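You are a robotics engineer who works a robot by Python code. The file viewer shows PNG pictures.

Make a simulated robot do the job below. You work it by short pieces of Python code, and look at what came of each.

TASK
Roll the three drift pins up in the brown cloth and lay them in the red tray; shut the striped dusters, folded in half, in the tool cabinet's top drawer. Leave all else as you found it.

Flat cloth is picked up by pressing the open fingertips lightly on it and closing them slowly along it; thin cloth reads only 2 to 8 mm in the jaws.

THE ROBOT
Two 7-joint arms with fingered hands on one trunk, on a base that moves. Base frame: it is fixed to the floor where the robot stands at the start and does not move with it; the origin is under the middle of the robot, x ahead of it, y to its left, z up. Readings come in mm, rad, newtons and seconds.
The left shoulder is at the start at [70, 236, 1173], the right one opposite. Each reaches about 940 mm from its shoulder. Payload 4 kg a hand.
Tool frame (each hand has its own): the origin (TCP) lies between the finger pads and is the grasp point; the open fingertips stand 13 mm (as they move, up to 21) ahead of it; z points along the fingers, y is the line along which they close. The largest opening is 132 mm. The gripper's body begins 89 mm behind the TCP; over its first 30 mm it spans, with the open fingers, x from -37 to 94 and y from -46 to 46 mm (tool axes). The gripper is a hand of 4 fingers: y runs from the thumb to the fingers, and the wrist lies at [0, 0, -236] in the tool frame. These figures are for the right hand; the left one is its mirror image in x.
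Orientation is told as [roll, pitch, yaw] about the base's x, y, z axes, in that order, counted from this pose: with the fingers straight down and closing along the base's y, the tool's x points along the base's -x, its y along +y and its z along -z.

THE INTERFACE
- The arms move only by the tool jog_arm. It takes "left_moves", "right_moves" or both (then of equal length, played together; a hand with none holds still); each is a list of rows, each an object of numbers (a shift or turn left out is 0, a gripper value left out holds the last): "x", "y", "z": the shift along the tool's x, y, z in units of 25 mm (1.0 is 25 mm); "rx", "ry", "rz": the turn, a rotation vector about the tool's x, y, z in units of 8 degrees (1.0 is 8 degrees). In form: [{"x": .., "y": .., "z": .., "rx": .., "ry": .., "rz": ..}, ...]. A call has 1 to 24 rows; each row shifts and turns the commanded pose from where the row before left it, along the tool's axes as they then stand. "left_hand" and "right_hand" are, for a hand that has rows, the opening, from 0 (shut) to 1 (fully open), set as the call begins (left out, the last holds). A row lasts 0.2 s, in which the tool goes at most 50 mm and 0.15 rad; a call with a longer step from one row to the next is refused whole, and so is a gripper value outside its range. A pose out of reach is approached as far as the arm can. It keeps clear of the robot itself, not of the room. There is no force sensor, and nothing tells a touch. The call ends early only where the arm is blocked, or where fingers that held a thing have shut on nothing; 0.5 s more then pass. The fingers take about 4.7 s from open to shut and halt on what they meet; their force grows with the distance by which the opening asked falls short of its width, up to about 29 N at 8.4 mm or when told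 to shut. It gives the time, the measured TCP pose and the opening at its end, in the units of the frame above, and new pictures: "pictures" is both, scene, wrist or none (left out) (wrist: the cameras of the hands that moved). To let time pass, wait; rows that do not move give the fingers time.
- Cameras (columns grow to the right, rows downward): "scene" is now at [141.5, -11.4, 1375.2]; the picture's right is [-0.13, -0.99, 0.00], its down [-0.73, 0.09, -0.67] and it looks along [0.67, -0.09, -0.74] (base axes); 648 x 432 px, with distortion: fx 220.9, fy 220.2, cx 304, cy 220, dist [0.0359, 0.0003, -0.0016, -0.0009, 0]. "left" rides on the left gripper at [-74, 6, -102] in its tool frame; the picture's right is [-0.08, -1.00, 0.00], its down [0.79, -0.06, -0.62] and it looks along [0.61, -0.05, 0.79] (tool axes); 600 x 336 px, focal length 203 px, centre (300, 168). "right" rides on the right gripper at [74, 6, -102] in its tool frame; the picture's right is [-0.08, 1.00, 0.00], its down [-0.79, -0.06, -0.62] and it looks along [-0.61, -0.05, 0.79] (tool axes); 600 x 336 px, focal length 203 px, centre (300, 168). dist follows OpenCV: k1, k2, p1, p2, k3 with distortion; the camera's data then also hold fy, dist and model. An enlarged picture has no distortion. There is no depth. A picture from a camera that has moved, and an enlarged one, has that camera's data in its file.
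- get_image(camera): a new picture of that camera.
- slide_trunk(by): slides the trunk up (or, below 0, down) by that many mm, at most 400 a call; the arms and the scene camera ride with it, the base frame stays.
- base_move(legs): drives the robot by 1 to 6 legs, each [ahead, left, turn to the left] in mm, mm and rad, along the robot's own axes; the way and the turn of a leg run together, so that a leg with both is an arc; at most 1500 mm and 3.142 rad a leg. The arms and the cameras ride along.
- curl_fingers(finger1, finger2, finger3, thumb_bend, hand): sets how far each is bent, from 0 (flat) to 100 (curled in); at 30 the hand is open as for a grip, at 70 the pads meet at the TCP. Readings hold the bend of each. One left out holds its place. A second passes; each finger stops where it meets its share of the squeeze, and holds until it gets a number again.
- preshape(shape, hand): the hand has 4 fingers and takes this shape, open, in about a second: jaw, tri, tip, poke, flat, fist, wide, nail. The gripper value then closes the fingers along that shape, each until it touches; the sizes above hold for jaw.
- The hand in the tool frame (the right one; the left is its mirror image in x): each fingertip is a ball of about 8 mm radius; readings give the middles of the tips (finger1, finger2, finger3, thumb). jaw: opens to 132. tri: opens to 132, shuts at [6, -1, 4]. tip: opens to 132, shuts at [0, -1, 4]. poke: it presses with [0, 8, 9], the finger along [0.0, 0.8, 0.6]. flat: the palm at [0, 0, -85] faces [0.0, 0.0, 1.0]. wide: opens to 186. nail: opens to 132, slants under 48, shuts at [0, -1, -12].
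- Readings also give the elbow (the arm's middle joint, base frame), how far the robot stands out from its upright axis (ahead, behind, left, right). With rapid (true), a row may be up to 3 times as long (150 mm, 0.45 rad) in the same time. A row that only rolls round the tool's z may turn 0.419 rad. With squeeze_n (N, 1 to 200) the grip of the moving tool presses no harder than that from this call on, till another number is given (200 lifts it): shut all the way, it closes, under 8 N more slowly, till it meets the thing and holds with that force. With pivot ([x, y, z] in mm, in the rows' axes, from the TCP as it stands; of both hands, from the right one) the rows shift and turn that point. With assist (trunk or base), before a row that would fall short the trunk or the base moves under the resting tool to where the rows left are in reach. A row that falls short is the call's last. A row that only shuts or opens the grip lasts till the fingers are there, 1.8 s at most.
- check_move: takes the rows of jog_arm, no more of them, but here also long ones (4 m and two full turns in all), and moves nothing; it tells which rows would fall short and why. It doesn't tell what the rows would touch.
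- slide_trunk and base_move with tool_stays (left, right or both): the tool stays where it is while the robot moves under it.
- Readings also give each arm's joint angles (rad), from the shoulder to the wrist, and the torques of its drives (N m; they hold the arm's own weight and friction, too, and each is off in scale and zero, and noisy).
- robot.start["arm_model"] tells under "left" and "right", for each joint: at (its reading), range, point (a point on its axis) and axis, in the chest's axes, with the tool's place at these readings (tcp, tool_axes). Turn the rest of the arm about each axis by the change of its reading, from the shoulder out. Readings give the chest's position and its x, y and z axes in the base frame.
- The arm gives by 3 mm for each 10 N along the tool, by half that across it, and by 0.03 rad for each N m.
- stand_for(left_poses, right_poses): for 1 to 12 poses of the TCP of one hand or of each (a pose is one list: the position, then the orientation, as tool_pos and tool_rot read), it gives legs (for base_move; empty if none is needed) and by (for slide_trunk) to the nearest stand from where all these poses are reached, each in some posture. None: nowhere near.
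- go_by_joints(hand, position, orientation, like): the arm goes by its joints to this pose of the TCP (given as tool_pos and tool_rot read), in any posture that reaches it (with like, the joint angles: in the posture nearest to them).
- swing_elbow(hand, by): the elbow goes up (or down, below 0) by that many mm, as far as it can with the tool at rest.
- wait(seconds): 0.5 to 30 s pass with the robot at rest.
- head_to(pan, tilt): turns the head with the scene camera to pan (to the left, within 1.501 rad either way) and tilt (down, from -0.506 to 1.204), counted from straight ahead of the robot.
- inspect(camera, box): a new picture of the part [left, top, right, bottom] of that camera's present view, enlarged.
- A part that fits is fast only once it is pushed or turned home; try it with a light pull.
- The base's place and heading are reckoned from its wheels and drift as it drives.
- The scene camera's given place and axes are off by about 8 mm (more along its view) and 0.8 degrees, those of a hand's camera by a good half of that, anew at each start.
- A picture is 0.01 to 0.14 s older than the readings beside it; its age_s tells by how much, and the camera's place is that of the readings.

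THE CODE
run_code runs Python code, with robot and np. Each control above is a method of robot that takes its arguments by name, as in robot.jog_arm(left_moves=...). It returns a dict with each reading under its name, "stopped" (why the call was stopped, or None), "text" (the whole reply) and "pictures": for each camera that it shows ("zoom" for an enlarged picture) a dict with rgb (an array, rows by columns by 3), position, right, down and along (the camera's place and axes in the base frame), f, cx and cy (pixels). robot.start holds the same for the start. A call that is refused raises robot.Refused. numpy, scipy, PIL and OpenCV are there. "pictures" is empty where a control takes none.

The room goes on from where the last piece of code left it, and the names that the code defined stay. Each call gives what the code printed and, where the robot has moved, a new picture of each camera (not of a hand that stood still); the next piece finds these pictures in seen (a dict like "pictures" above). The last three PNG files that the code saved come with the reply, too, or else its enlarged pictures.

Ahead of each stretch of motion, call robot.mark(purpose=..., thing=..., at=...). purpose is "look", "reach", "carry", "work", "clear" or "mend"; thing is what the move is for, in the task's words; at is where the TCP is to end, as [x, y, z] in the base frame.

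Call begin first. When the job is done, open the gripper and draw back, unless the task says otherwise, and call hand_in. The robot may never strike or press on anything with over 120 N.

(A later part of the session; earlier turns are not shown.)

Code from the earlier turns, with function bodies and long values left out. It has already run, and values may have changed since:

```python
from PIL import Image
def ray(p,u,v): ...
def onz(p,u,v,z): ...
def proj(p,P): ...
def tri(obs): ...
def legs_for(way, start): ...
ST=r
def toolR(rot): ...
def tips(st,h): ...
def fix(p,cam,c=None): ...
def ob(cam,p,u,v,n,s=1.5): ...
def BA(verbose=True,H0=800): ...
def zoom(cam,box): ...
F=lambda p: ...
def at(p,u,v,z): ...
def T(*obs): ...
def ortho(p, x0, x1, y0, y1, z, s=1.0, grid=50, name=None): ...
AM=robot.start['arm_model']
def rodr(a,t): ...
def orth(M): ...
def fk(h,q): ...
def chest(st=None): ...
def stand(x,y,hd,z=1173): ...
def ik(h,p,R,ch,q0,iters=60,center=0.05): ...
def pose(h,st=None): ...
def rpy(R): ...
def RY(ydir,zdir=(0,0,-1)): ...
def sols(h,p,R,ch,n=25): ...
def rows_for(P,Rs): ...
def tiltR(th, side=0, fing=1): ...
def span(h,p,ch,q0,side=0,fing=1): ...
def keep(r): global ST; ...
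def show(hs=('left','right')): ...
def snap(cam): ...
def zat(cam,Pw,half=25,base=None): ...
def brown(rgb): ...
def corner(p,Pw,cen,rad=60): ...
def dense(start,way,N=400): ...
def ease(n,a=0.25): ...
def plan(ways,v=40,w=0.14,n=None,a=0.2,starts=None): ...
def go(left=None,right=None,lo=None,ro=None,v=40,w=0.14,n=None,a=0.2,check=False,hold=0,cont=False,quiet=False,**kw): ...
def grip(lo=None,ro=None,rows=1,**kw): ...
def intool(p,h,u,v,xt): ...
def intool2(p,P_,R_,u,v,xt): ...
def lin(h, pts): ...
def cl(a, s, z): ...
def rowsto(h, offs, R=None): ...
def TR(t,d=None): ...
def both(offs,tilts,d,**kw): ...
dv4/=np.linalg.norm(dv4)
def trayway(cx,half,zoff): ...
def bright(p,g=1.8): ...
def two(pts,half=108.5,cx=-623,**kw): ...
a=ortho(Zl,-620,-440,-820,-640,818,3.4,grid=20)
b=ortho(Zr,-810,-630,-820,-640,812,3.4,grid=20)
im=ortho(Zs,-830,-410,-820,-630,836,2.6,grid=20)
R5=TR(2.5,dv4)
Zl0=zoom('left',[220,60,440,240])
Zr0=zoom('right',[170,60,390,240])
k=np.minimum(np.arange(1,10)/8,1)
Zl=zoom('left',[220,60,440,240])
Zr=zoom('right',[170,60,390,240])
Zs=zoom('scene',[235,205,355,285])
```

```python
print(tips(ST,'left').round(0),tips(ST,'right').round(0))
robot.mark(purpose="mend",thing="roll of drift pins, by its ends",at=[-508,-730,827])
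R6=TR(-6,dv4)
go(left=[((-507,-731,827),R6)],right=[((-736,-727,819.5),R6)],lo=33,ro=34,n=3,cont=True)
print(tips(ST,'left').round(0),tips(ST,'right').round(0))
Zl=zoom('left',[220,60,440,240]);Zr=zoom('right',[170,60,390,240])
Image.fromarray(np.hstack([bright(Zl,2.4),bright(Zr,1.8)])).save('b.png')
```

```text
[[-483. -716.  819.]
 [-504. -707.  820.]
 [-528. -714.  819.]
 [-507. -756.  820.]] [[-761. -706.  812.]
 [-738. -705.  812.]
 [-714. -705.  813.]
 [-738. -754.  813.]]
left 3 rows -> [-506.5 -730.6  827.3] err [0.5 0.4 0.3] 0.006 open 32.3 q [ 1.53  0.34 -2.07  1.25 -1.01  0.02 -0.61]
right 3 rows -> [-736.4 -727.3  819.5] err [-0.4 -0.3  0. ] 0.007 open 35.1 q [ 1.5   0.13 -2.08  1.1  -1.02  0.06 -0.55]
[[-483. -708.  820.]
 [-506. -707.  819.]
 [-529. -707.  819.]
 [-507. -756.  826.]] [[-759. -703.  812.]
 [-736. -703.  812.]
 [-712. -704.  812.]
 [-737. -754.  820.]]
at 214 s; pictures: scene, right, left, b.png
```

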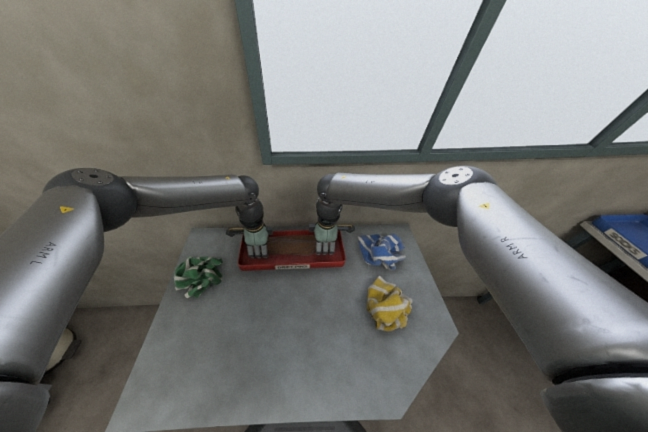

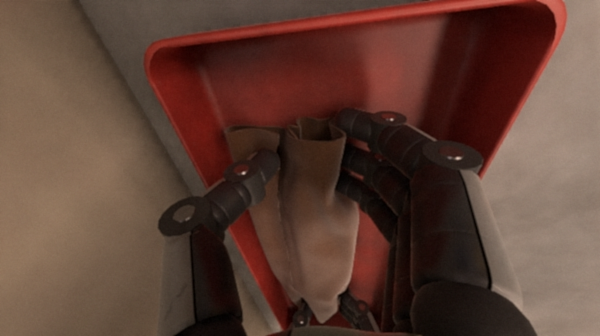

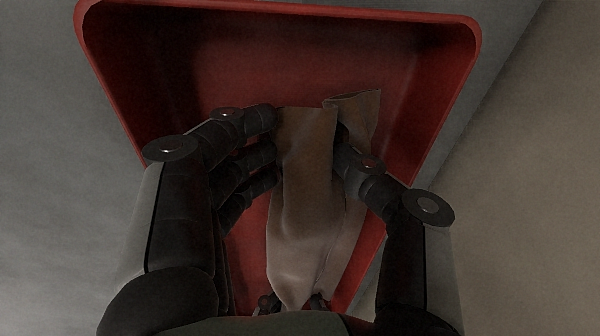

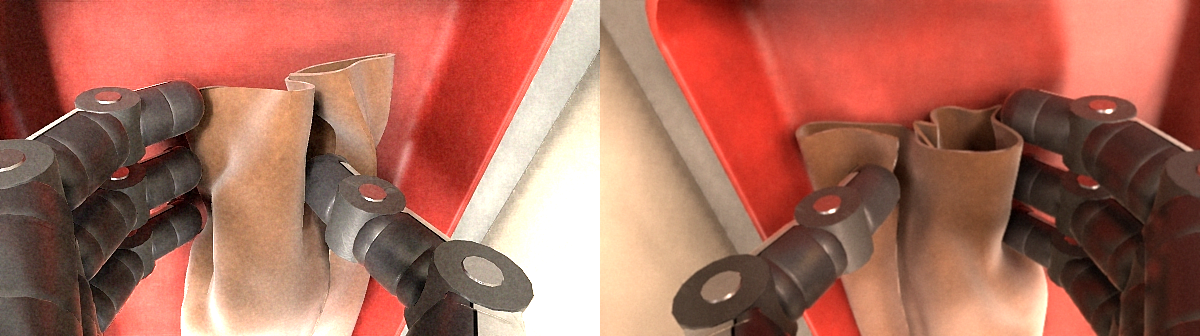

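```python
grip(lo=0,ro=0,rows=9);print(ST['left_fingertips'],ST['right_fingertips'])
Zl0=zoom('left',[220,60,440,240]);Zr0=zoom('right',[170,60,390,240])
robot.mark(purpose="work",thing="roll of drift pins, roll the loose end under",at=[-509,-718,870])
go(left=[((-509,-722,868),R6)],right=[((-734,-718,861),R6)],v=10,a=0.3,cont=True)
print(ST['left_fingertips'],ST['right_fingertips'])
Zl=zoom('left',[210,60,440,330]);Zr=zoom('right',[180,60,410,330]);Zs=zoom('scene',[235,200,355,280])
Image.fromarray(np.vstack([np.hstack([bright(Zl0,2.2),bright(Zr0,1.5)]),np.hstack([bright(Zl,2.2),bright(Zr,1.5)])])).save('b.png');Image.fromarray(bright(Zs)).save('s.png')
```

```text
open 0.0 0.0 t 218.1
[[-22.5, -10.8, -0.9], [0.6, 13.2, 8.6], [24.1, 0.9, 3.4], [-0.6, -5.8, 1.7]] [[22.7, -10.8, -1.6], [0.0, 11.3, 7.8], [-23.0, 1.2, 3.6], [-0.3, -7.5, 2.4]]
left 6 rows -> [-509.5 -721.5  867.3] err [-0.5  0.5 -0.7] 0.008 open 0.0 q [ 1.6   0.38 -2.03  1.36 -1.08  0.02 -0.56]
right 6 rows -> [-734.5 -718.2  860.5] err [-0.5 -0.2 -0.5] 0.007 open 0.0 q [ 1.57  0.18 -2.03  1.22 -1.09  0.05 -0.5 ]
[[-22.5, -10.8, -0.9], [0.2, 13.3, 8.0], [23.1, 1.8, 4.8], [0.1, -5.8, 1.6]] [[23.4, -11.6, -1.8], [-0.4, 11.7, 7.6], [-22.1, 1.1, 4.8], [-0.1, -6.9, 2.7]]
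at 221 s; pictures: scene, right, left, b.png, s.png
```

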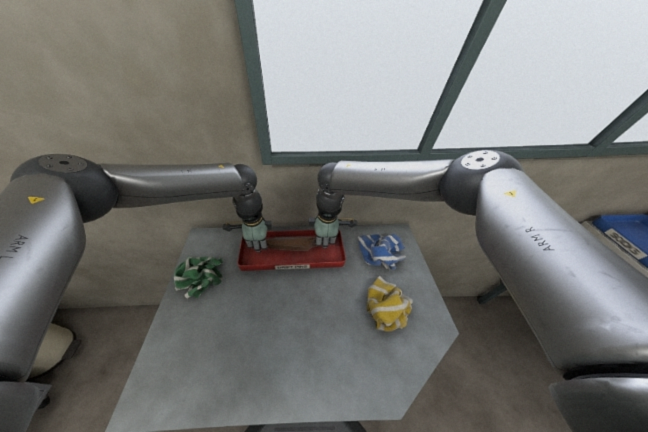

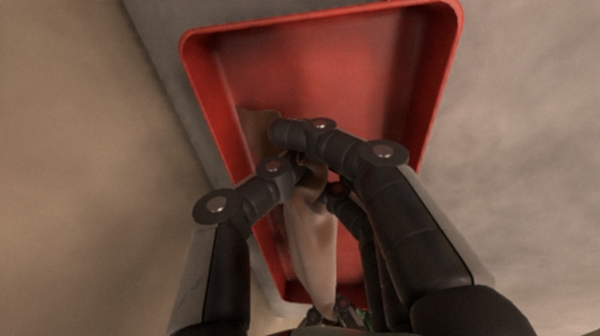

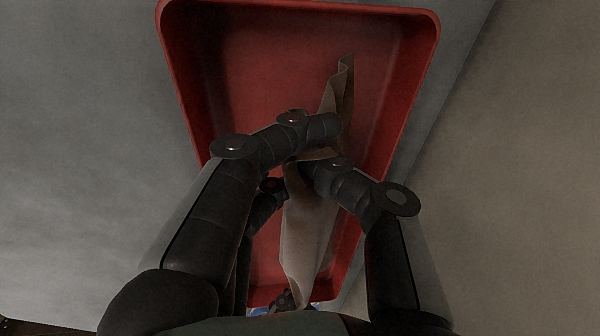

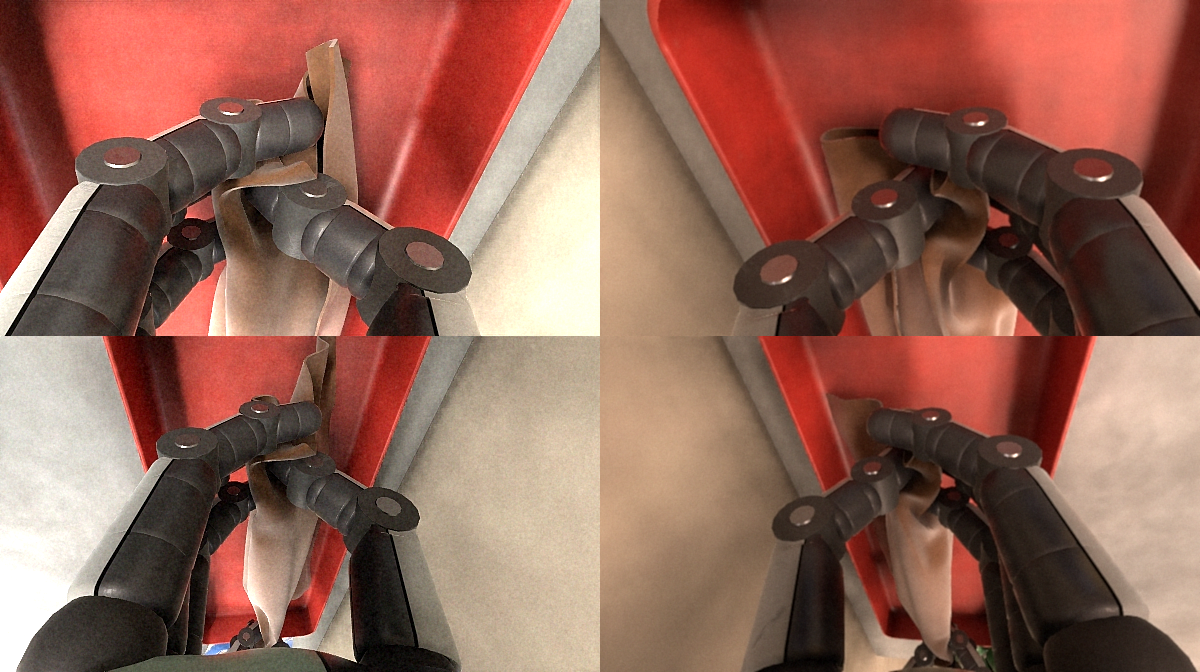

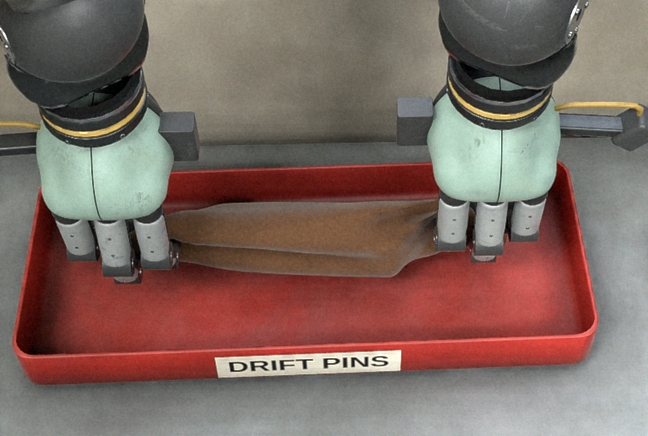

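```python
go(left=[((-510,-700,915),R6),((-510,-676,925),R6)],right=[((-734,-696,908),R6),((-734,-672,918),R6)],v=16,a=0.3,cont=True)
print(ST['left_fingertips'],ST['right_fingertips'])
Zl=zoom('left',[200,20,440,330]);Zr=zoom('right',[170,20,410,330]);Zs=zoom('scene',[235,195,355,275])
Image.fromarray(np.hstack([bright(Zl,2.2),bright(Zr,1.5)])).save('b.png');Image.fromarray(bright(Zs)).save('s.png')
```

```text
left 6 rows -> [-509.8 -675.4  924.3] err [ 0.2  0.6 -0.7] 0.008 open 0.0 q [ 1.7   0.49 -1.96  1.64 -1.2  -0.01 -0.41]
right 6 rows -> [-734.  -672.   917.5] err [ 0.   0.  -0.5] 0.009 open 0.0 q [ 1.69  0.28 -1.97  1.53 -1.18  0.02 -0.33]
[[-22.5, -10.8, -0.9], [0.2, 13.3, 8.0], [23.1, 1.8, 4.8], [0.1, -5.8, 1.6]] [[23.4, -11.6, -1.8], [-0.4, 11.7, 7.6], [-22.1, 1.1, 4.8], [-0.1, -6.9, 2.7]]
at 223 s; pictures: scene, right, left, b.png, s.png
```

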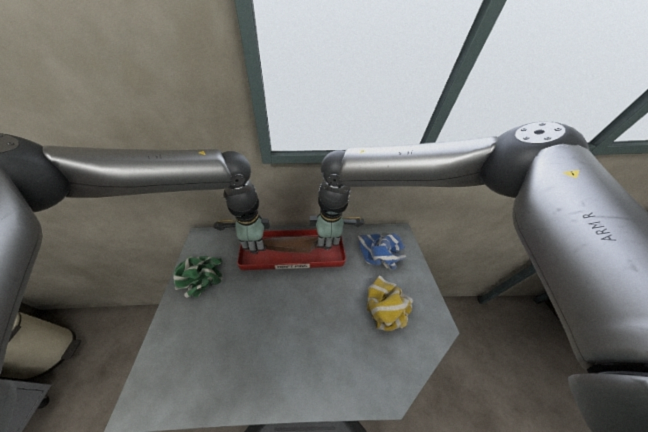

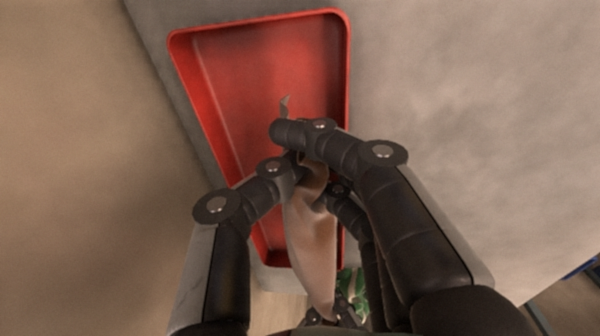

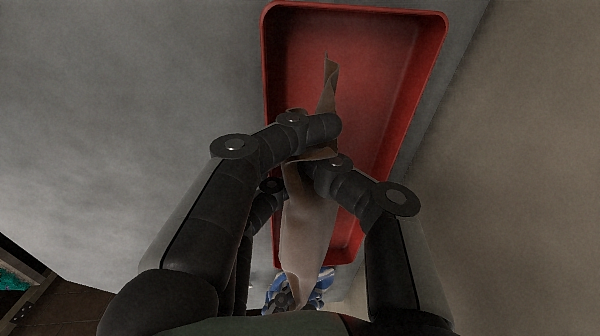

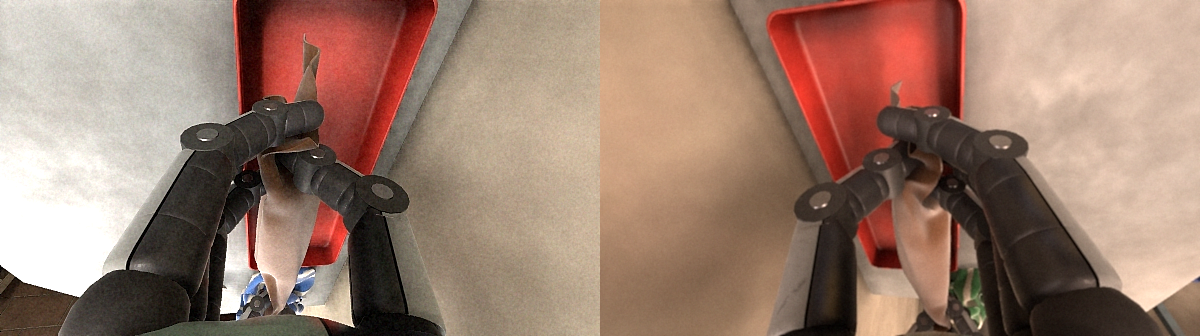

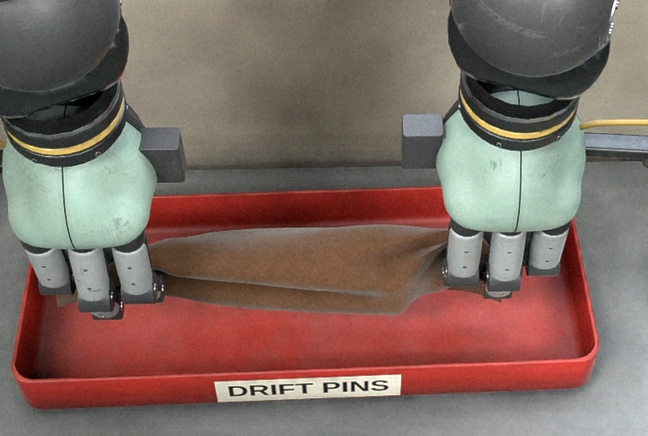

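```python
print(T((Zl,304,34),(Zs,57,306)),T((Zr,300,80),(Zs,512,297)),T((Zr,300,80),(Zs,498,302)))
print(tips(ST,'left').round(0),tips(ST,'right').round(0))
Za=zoom('scene',[236,228,296,268]);Zb=zoom('scene',[288,228,348,268])
Image.fromarray(np.hstack([bright(Za,2),bright(Zb,2)])).save('s.png')
```

```text
(array([-461.574, -692.652,  851.748]), array([2.6, 2.6])) (array([-757.803, -689.518,  845.151]), array([2.7, 2.7])) (array([-751.626, -693.871,  830.352]), array([0.6, 0.6]))
[[-488. -687.  926.]
 [-510. -663.  915.]
 [-533. -674.  919.]
 [-510. -681.  923.]] [[-758. -683.  921.]
 [-733. -661.  909.]
 [-712. -672.  912.]
 [-734. -679.  916.]]
at 223 s; pictures: s.png
```

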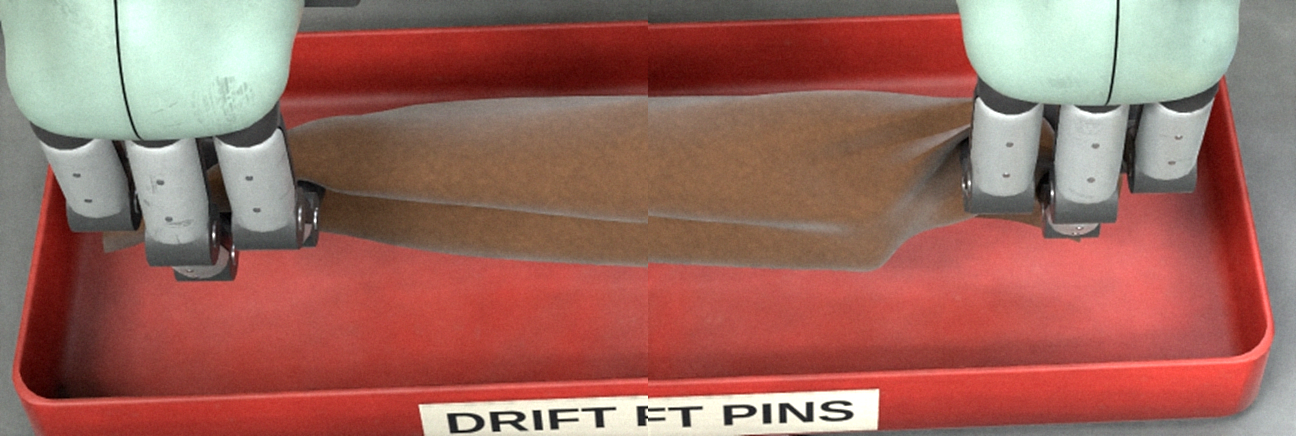

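```python
robot.mark(purpose="carry",thing="roll of drift pins into the red tray",at=[-510,-745,831])
two([(-660,892,-6),(-668,874,-6),(-690,858,-6),(-716,841,-6),(-742,824,-6)],half=112,cx=-622,v=13,a=0.3)
print(ST['left_fingertips'],ST['right_fingertips'])
Zl=zoom('left',[200,40,440,330]);Zr=zoom('right',[170,40,410,330]);Zs=zoom('scene',[235,205,355,285])
Image.fromarray(np.hstack([bright(Zl,2.2),bright(Zr,1.5)])).save('b.png');Image.fromarray(bright(Zs)).save('s.png')
```

```text
left 14 rows -> [-509.8 -743.7  829.4] err [0.2 1.3 0.4] 0.007 open 0.0 q [ 1.52  0.31 -2.06  1.18 -1.03  0.06 -0.64]
right 14 rows -> [-733.7 -739.3  824.5] err [0.3 0.7 0.5] 0.004 open 0.0 q [ 1.5   0.1  -2.08  1.03 -1.03  0.1  -0.59]
[[-22.5, -10.8, -0.9], [0.2, 13.3, 8.0], [22.9, 1.3, 3.7], [0.3, -4.1, 1.2]] [[23.4, -11.6, -1.8], [-1.1, 11.6, 9.4], [-22.8, 0.9, 3.8], [-0.1, -6.9, 2.7]]
at 227 s; pictures: scene, right, left, b.png, s.png
```

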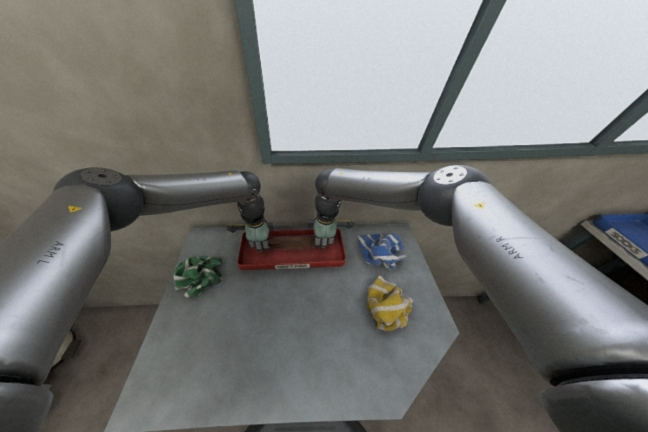

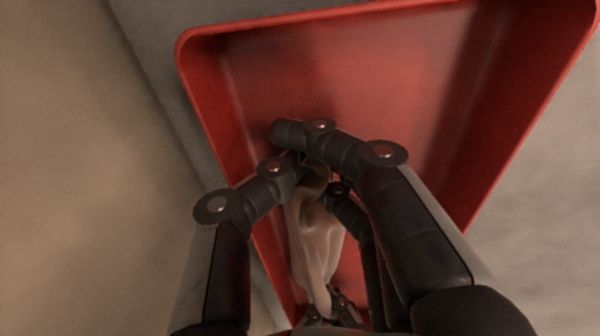

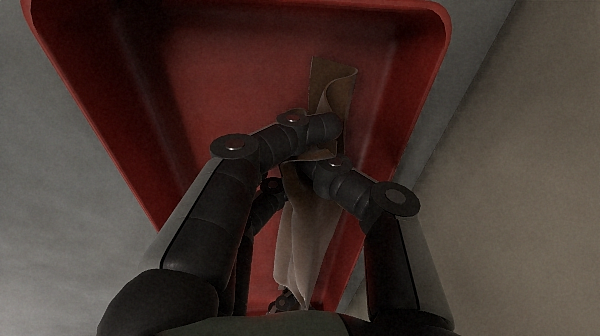

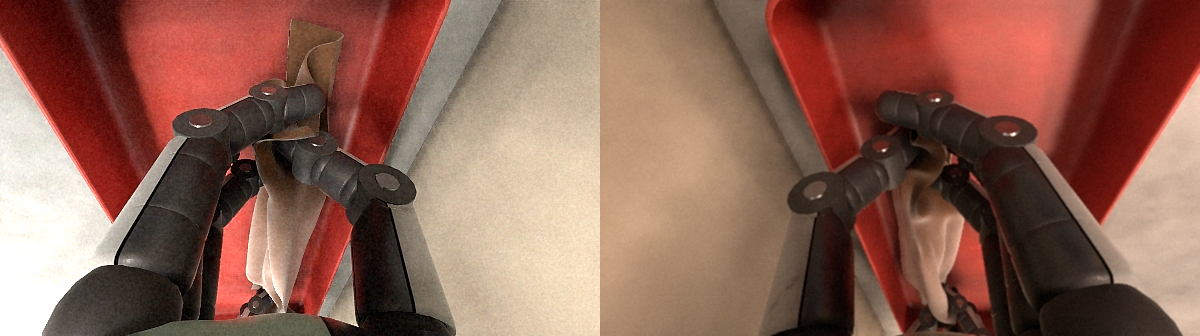

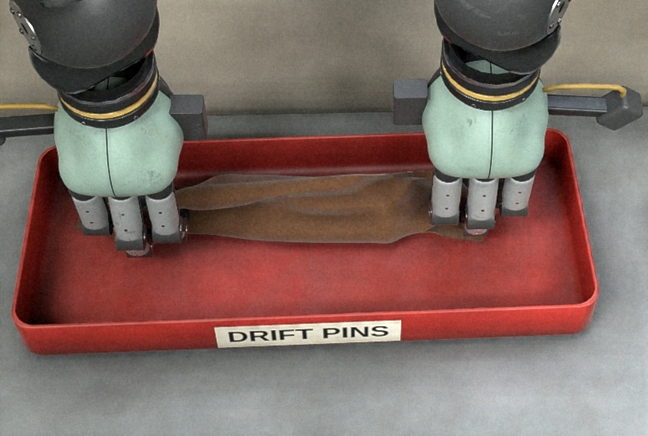

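```python
robot.mark(purpose="clear",thing="roll of drift pins",at=[-430,-640,930])
two([(-742,828,-4)],half=112,cx=-622,lo=42,ro=42,n=8)
go(left=[((-508,-744,875),TR(-4,dv4)),((-440,-680,945),TR(0,dv4))],right=[((-736,-739,870),TR(-4,dv4)),((-830,-660,945),TR(0,dv4))],v=30,a=0.3,cont=True)
Za=zoom('scene',[243,222,298,259]);Zb=zoom('scene',[290,222,345,259])
Image.fromarray(np.hstack([bright(Za,2),bright(Zb,2)])).save('s.png')
Zl=zoom('left',[290,80,440,290]);Zr=zoom('right',[170,90,320,290])
Image.fromarray(np.hstack([bright(Zl,2.2),bright(Zr,1.5)])).save('b.png')
```

```text
left 8 rows -> [-509.6 -744.7  833.4] err [0.4 0.3 0.4] 0.006 open 42.0 q [ 1.53  0.29 -2.05  1.14 -1.05  0.1  -0.65]
right 8 rows -> [-734.9 -740.4  828.9] err [-0.9 -0.4  0.9] 0.007 open 42.4 q [ 1.51  0.08 -2.08  0.98 -1.06  0.15 -0.61]
left 8 rows -> [-440.3 -679.1  945.4] err [-0.3  0.9  0.4] 0.008 open 41.6 q [ 1.76  0.6  -2.    1.58 -1.25  0.14 -0.58]
right 8 rows -> [-830.1 -659.6  945.5] err [-0.1  0.4  0.5] 0.005 open 42.4 q [ 1.76  0.49 -1.99  1.58 -1.24  0.15 -0.5 ]
at 231 s; pictures: scene, right, left, s.png, b.png
```

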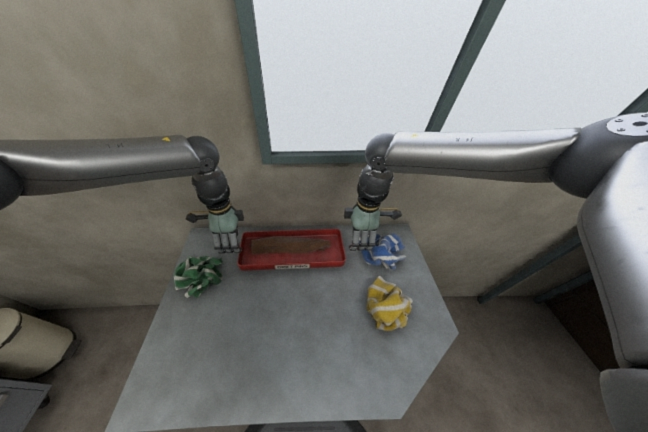

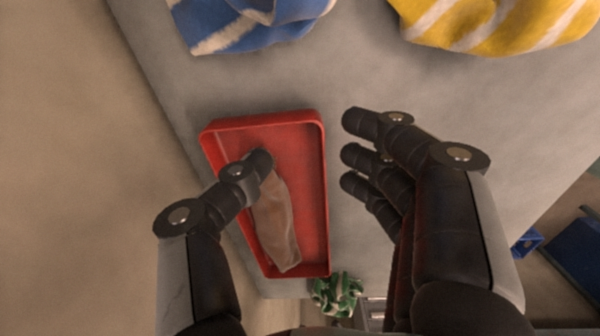

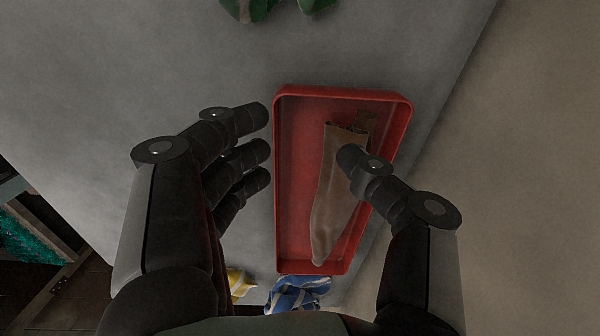

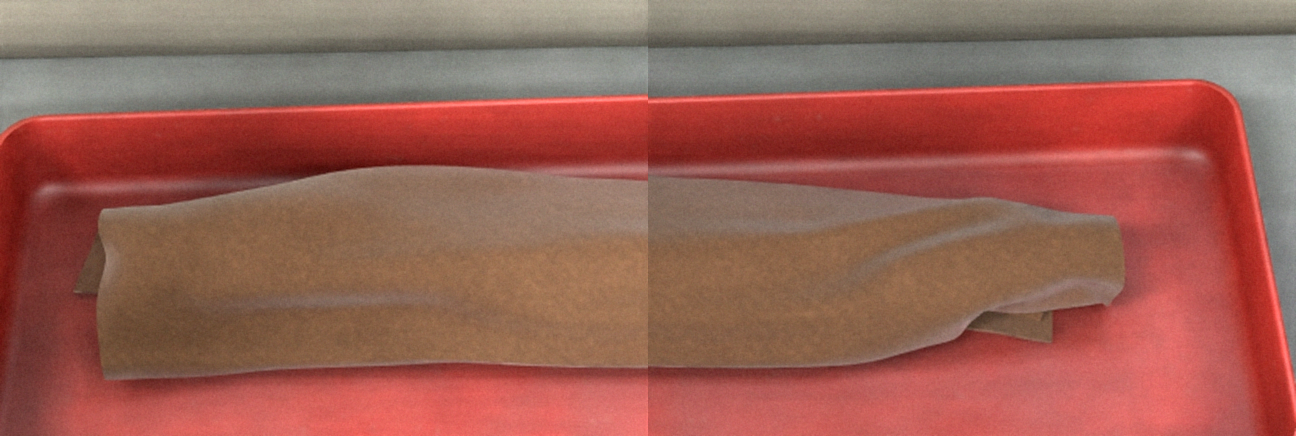

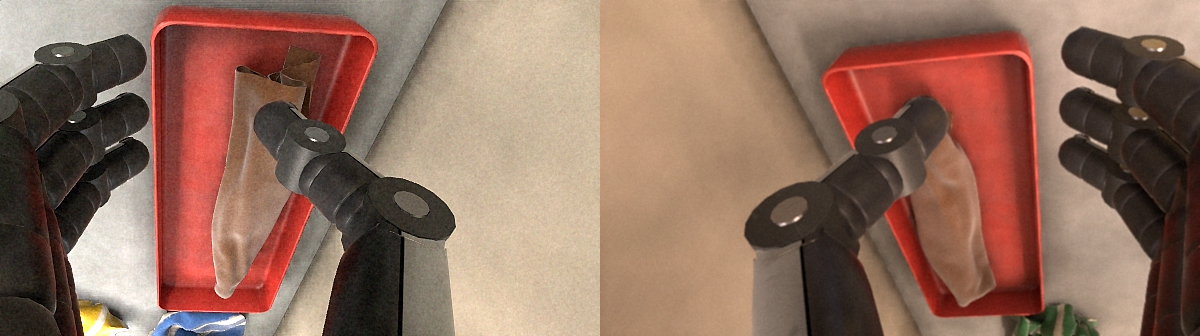

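```python
Zg=zoom('scene',[160,248,238,304]);Zy=zoom('scene',[345,268,435,338]);Zb=zoom('scene',[350,225,420,275])
for n,z in (('g',Zg),('y',Zy),('b',Zb)): Image.fromarray(bright(z,1.5)).save(n+'.png')
```

```text
at 231 s; pictures: g.png, y.png, b.png
```

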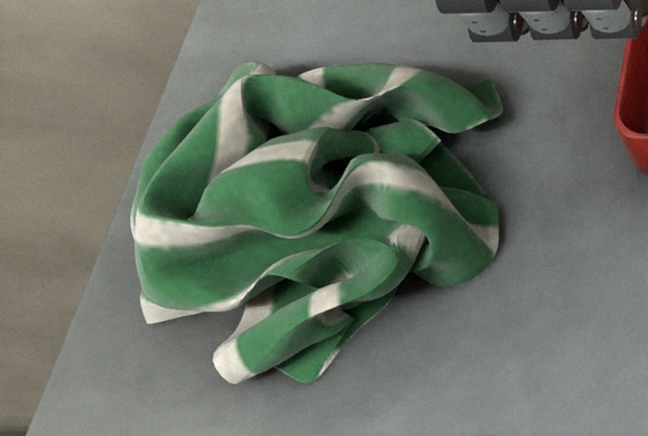

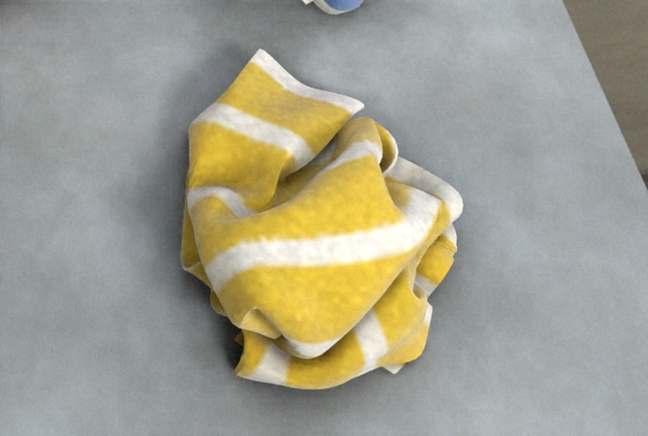

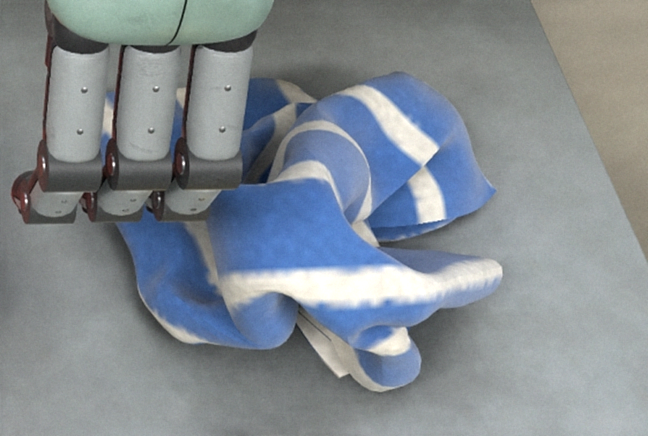

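```python
Zr=zoom('right',[360,0,600,135]);Image.fromarray(bright(Zr,1.2)).save('r.png')
for z in (805,820,840,860): 
    P_=at(Zy,261,49,z);print(z,P_.round(0),proj(F(Zr),P_).round(0),'| fold',at(Zy,364,106,z).round(0),proj(F(Zr),at(Zy,364,106,z)).round(0))
```

```text
805 [-925. -598.  805.] [ 15. -65.] | fold [-972. -562.  805.] [ 157. -304.]
820 [-919. -591.  820.] [ 48. -51.] | fold [-965. -555.  820.] [ 202. -296.]
840 [-911. -581.  840.] [ 97. -29.] | fold [-956. -547.  840.] [ 270. -282.]
860 [-904. -571.  860.] [154.  -4.] | fold [-947. -538.  860.] [ 352. -266.]
at 231 s; pictures: r.png
```

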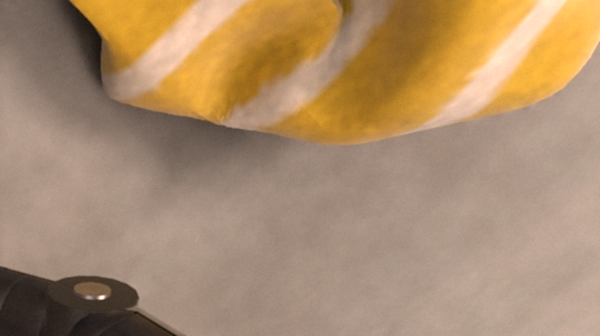

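```python
robot.mark(purpose="reach",thing="yellow striped duster, corner",at=[-912,-560,930])
Ry_=RY((1,0.13,0))
go(right=[((-912,-565,935),Ry_)],ro=44,a=0.2)
Zr=zoom('right',[170,0,430,230]);Image.fromarray(bright(Zr,1.2)).save('r.png')
for z in (805,820,840,860): 
    P_=at(Zy,261,49,z);print(z,P_.round(0),proj(F(Zr),P_).round(0),'| fold',proj(F(Zr),at(Zy,364,106,z)).round(0))
```

```text
right 12 rows -> [-911.6 -565.   934.3] err [ 0.4  0.  -0.7] 0.002 open 43.9 q [ 1.78  0.84 -2.02  1.97 -1.25  0.01  0.94]
805 [-925. -598.  805.] [288. 177.] | fold [228. 131.]
820 [-919. -591.  820.] [295. 177.] | fold [233. 128.]
840 [-911. -581.  840.] [307. 177.] | fold [240. 124.]
860 [-904. -571.  860.] [320. 177.] | fold [250. 119.]
at 234 s; pictures: scene, right, r.png
```

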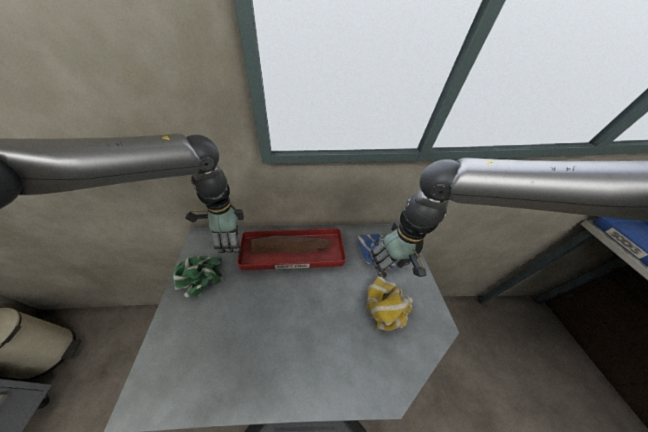

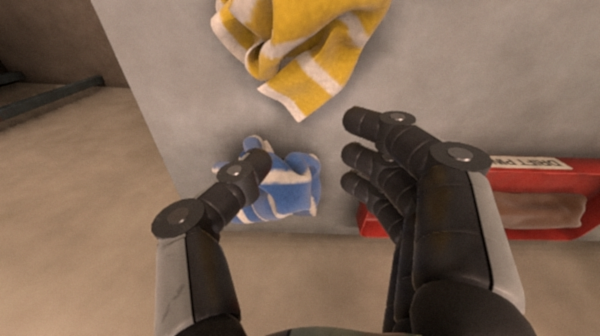

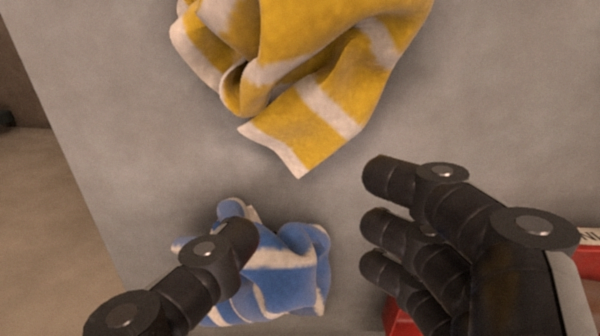

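```python
Zr2=zoom('right',[240,45,360,130]);Zy2=zoom('scene',[362,272,412,306])
Image.fromarray(bright(Zr2,1.1)).save('r.png');Image.fromarray(bright(Zy2,1.3)).save('s.png')
print(T((Zr,299,178),(Zy,261,49)),T((Zr,237,128),(Zy,364,106)),T((Zr,360,132),(Zy,191,123)))
```

```text
(array([-916.624, -587.709,  826.995]), array([0.3, 0.3])) (array([-960.245, -551.526,  829.87 ]), array([0.5, 0.5])) (array([-873.143, -555.169,  812.434]), array([1.2, 1.2]))
at 234 s; pictures: r.png, s.png
```

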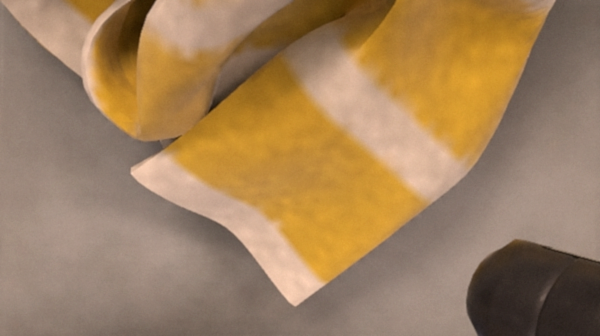

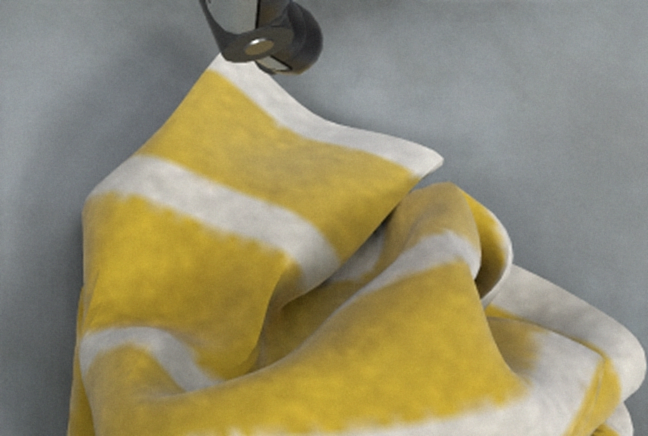

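```python
Ry_=rodr([0,1,0],np.radians(-1))@RY((1,-0.02,0))
go(right=[((-916,-557,870),Ry_),((-916,-557,813),Ry_)],ro=38,v=20,a=0.35)
Zr0=zoom('right',[190,50,410,230])
grip(ro=0,rows=9);print(ST['right_fingertips'])
Zr=zoom('right',[190,50,410,230])
Image.fromarray(np.hstack([bright(Zr0,1.2),bright(Zr,1.2)])).save('r.png')
```

```text
right 8 rows -> [-915.4 -556.2  814.8] err [0.6 0.8 1.8] 0.006 open 38.2 q [ 1.53  0.8  -2.09  1.81 -1.03 -0.14  0.96]
open 41.6 0.0 t 240.6
[[23.2, -9.1, -0.6], [0.3, 5.6, 7.2], [-22.9, -14.0, -2.1], [0.4, -1.9, -0.9]]
at 241 s; pictures: scene, right, r.png
```

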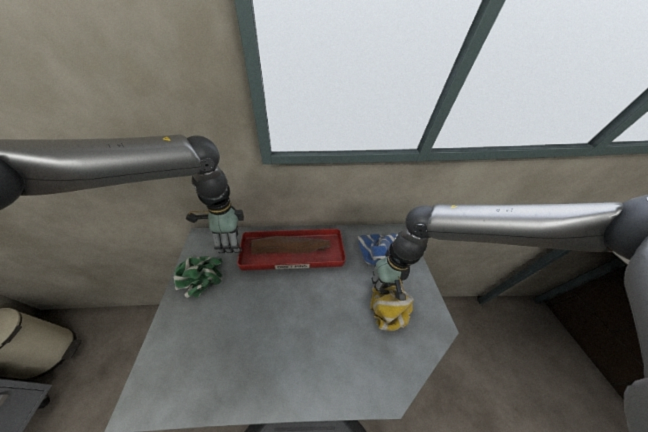

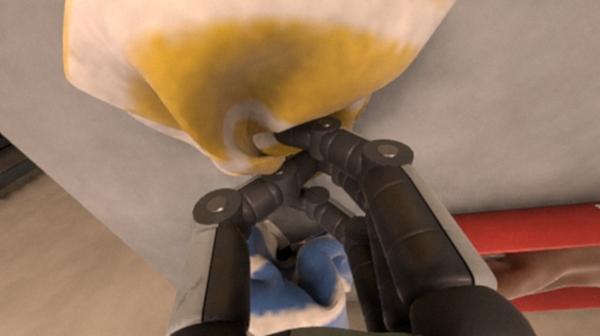

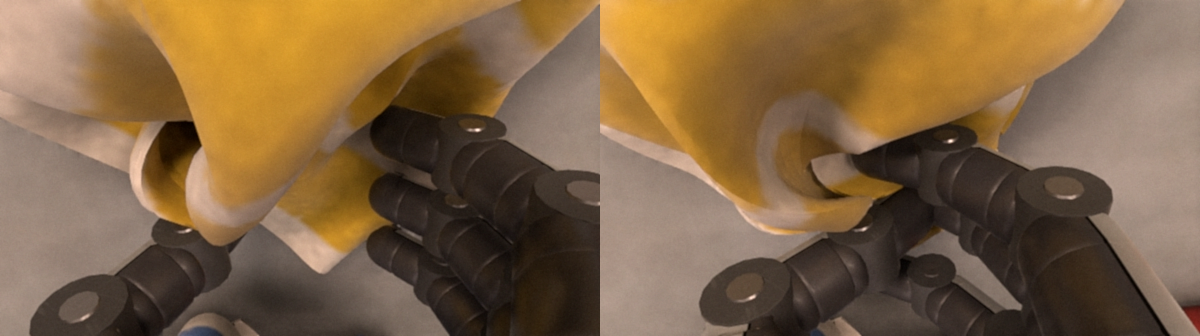

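```python
robot.mark(purpose="carry",thing="yellow striped duster",at=[-910,-555,890])
go(right=[((-912,-557,890),Ry_)],v=22,a=0.3,cont=True)
print(ST['right_fingertips'])
Zr=zoom('right',[170,0,430,230]);Zs=zoom('scene',[340,255,440,345])
Image.fromarray(bright(Zr,1.2)).save('r.png');Image.fromarray(bright(Zs,1.4)).save('s.png')
```

```text
right 5 rows -> [-912.  -557.   890.5] err [0.  0.  0.5] 0.003 open 0.0 q [ 1.69  0.85 -2.04  1.94 -1.17 -0.06  1.05]
[[22.9, -11.7, -1.9], [0.6, 7.7, 8.2], [-22.9, -14.0, -2.1], [0.3, 0.0, -0.9]]
at 242 s; pictures: scene, right, r.png, s.png
```

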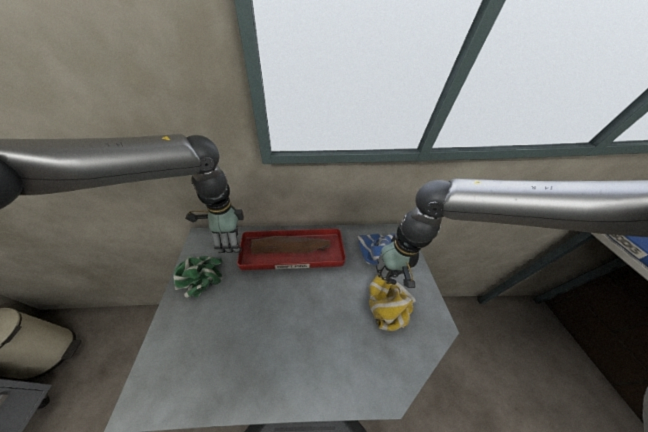

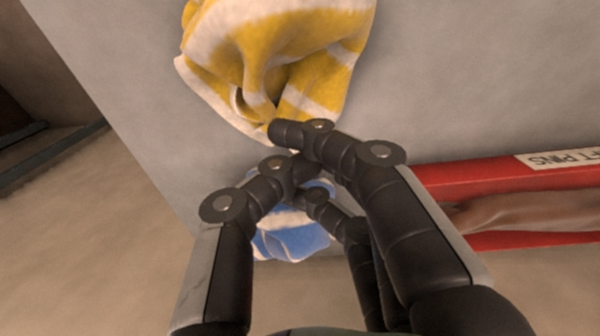

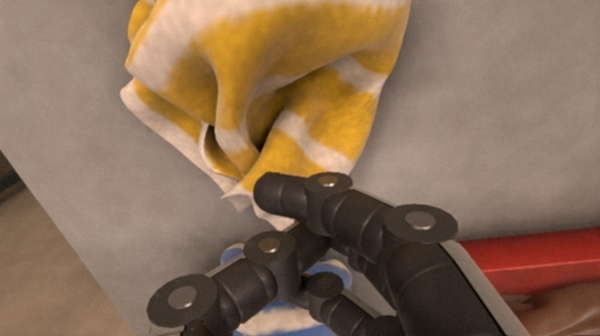

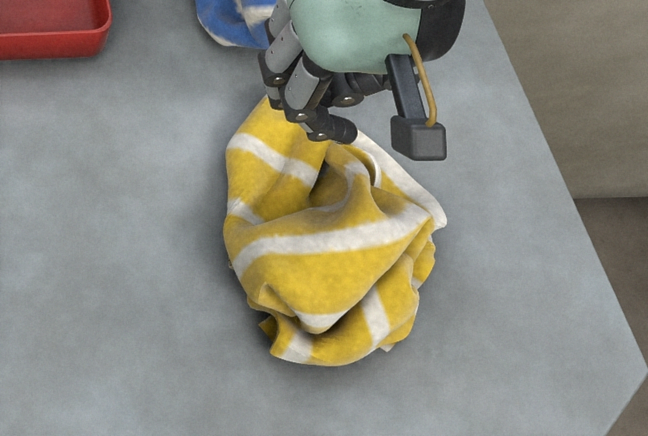

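```python
c=at(Zs,330,250,860);print(c)
robot.mark(purpose="mend",thing="yellow striped duster",at=[float(c[0]),float(c[1]),838])
go(right=[((-918,-530,915),Ry_),((c[0],c[1],900),Ry_)],ro=66,n=11,a=0.3)
go(right=[((c[0],c[1],836),Ry_)],v=20,a=0.3)
grip(ro=0,rows=12);print(ST['right_fingertips'])
Zr=zoom('right',[170,20,430,250]);Image.fromarray(bright(Zr,1.2)).save('r.png')
```

```text
[-909.456 -471.983  860.   ]
right 11 rows -> [-909.3 -471.8  900.2] err [0.2 0.2 0.2] 0.002 open 66.1 q [ 1.7   0.98 -2.06  2.25 -1.21 -0.17  1.21]
right 4 rows -> [-909.5 -472.2  835.5] err [-0.  -0.2 -0.5] 0.003 open 66.1 q [ 1.57  0.93 -2.12  2.14 -1.07 -0.28  1.12]
open 41.6 0.0 t 251.7
[[22.8, 0.8, 4.0], [-0.2, 7.1, 7.3], [-22.7, 0.2, 2.7], [0.2, -13.5, 4.6]]
at 252 s; pictures: scene, right, r.png
```

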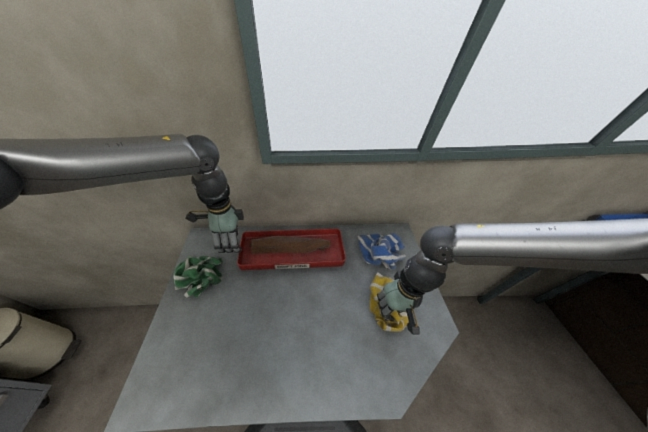

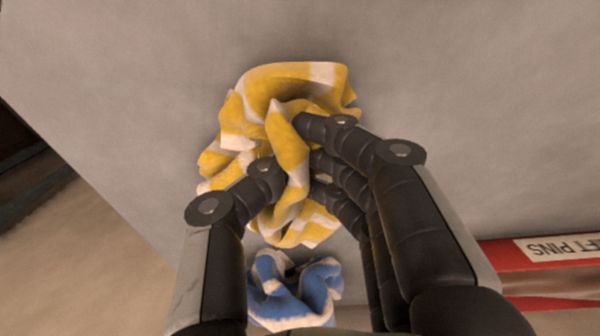

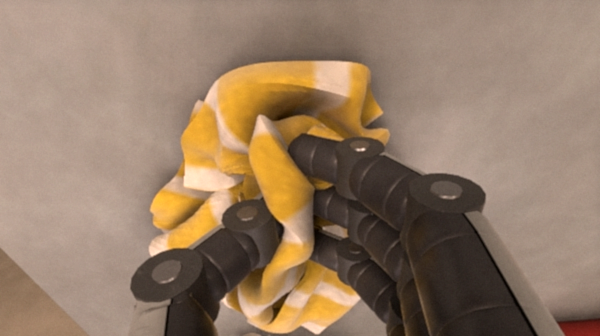

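```python
def trace(h,way,ch=None,q0=None,start=None,step=3):
    pl=plan({h:way},starts={h:start} if start else None)[h];q=np.array(q0 if q0 is not None else ST[h+'_joint angles']);ch=ch or chest();worst=0
    rg=np.array(AM[h]['range']);mm=9
    idx=list(range(0,len(pl[0]),step))+[len(pl[0])-1]
    for i in idx:
        q,e,er,el=ik(h,pl[0][i],pl[1][i],ch,q,iters=25);worst=max(worst,e+er*300);mm=min(mm,np.min(np.minimum(q-rg[:,0],rg[:,1]-q)))
    print(h,'worst',round(worst,1),'margin',round(mm,2),'q',q.round(2),'elbow',el.round(0));return q
RhR=RY((0.6,0.8,0),(0.7,-0.4,-0.6));RhL=RY((0,1,0),(-1,-0.25,0.15))
wr=[((-890,-490,1000),RY((0.9,0.4,0),(0.15,-0.1,-1))),((-700,-580,1320),RhR)]
wl=[((-440,-620,1010),RY((0,1,0),(-0.6,-0.1,-0.8))),((-510,-590,1060),RhL)]
trace('right',wr);trace('left',wl)
c=go(left=wl,right=wr,check=True)
```

```text
right worst 0.0 margin 0.09 q [ 2.    0.99 -1.33  2.21 -0.96  0.27  0.55] elbow [-1159.  -344.  1396.]
left worst 0.0 margin 0.23 q [ 0.64  1.24 -1.31  1.88  0.3   0.8  -0.45] elbow [ -93. -279. 1190.]
16 rows: every row is in reach
left fingertips at the last pose, as now bent (base frame): [[-525.0, -564.0, 1039.0], [-521.0, -564.0, 1062.0], [-518.0, -564.0, 1085.0], [-506.0, -621.0, 1060.0]]
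right fingertips at the last pose, as now bent (base frame): [[-709.0, -572.0, 1300.0], [-693.0, -576.0, 1317.0], [-688.0, -589.0, 1337.0], [-705.0, -592.0, 1318.0]]
at 252 s; pictures: scene
```

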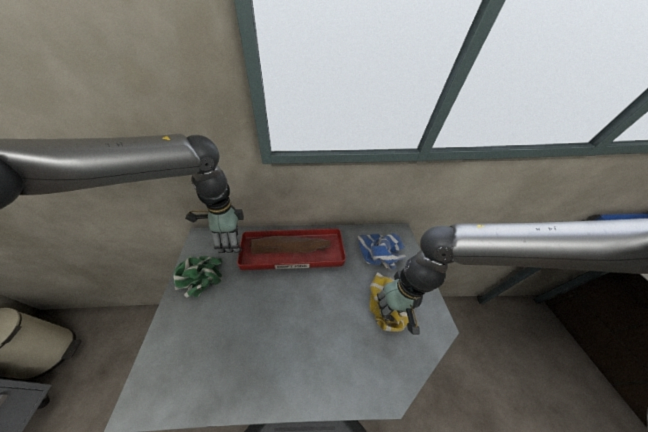

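```python
robot.mark(purpose="carry",thing="yellow striped duster, let it hang",at=[-700,-580,1320])
go(left=wl,right=wr,lo=56,hold=3)
Zs=zoom('scene',[230,80,420,270])
```

```text
left 19 rows -> [-508.8 -590.7 1060.2] err [ 1.2 -0.7  0.2] 0.004 open 55.2 q [ 1.05  1.24 -1.84  1.87  0.55  0.77 -0.34]
right 19 rows -> [-701.1 -579.3 1320.8] err [-1.1  0.7  0.8] 0.005 open 0.0 q [ 2.18  1.02 -1.54  2.23 -0.84  0.3   0.59]
at 256 s; pictures: scene, right, left, 411_zoom.png
```

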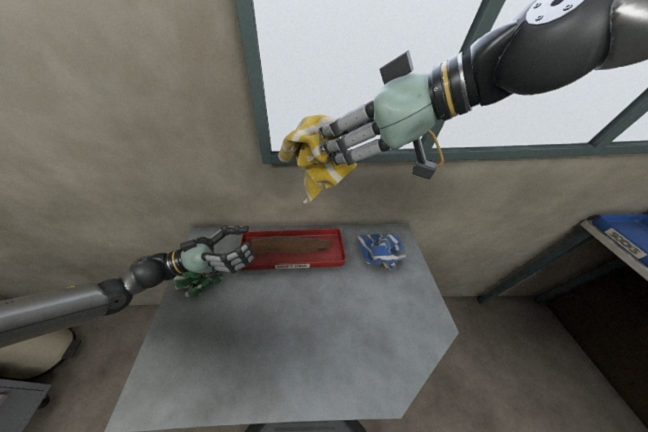

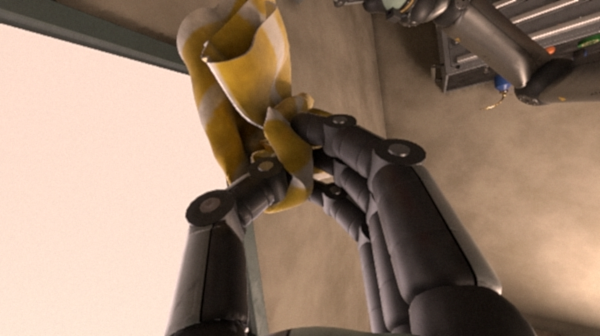

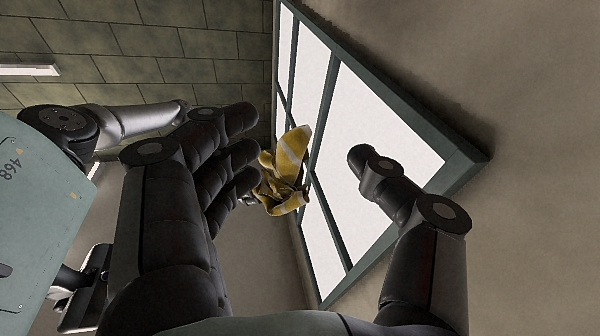

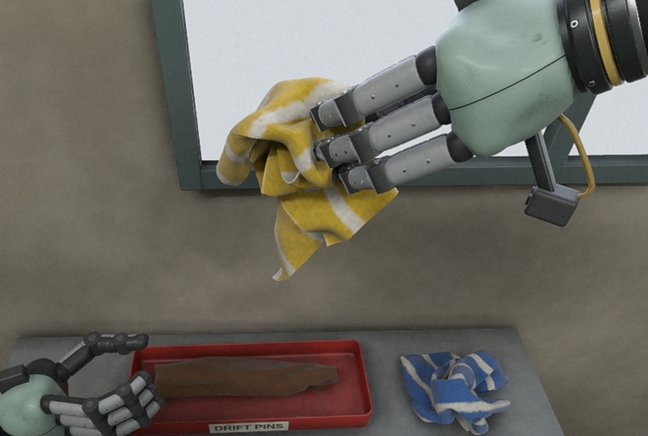

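```python
Zs=zoom('scene',[270,150,370,215]);Zl=zoom('left',[225,110,345,225]);Zr=zoom('right',[160,0,360,150])
Image.fromarray(bright(Zs,1.5)).save('s.png');Image.fromarray(bright(Zl,1.9)).save('l.png');Image.fromarray(bright(Zr,1.5)).save('r.png')
```

```text
at 257 s; pictures: s.png, l.png, r.png
```

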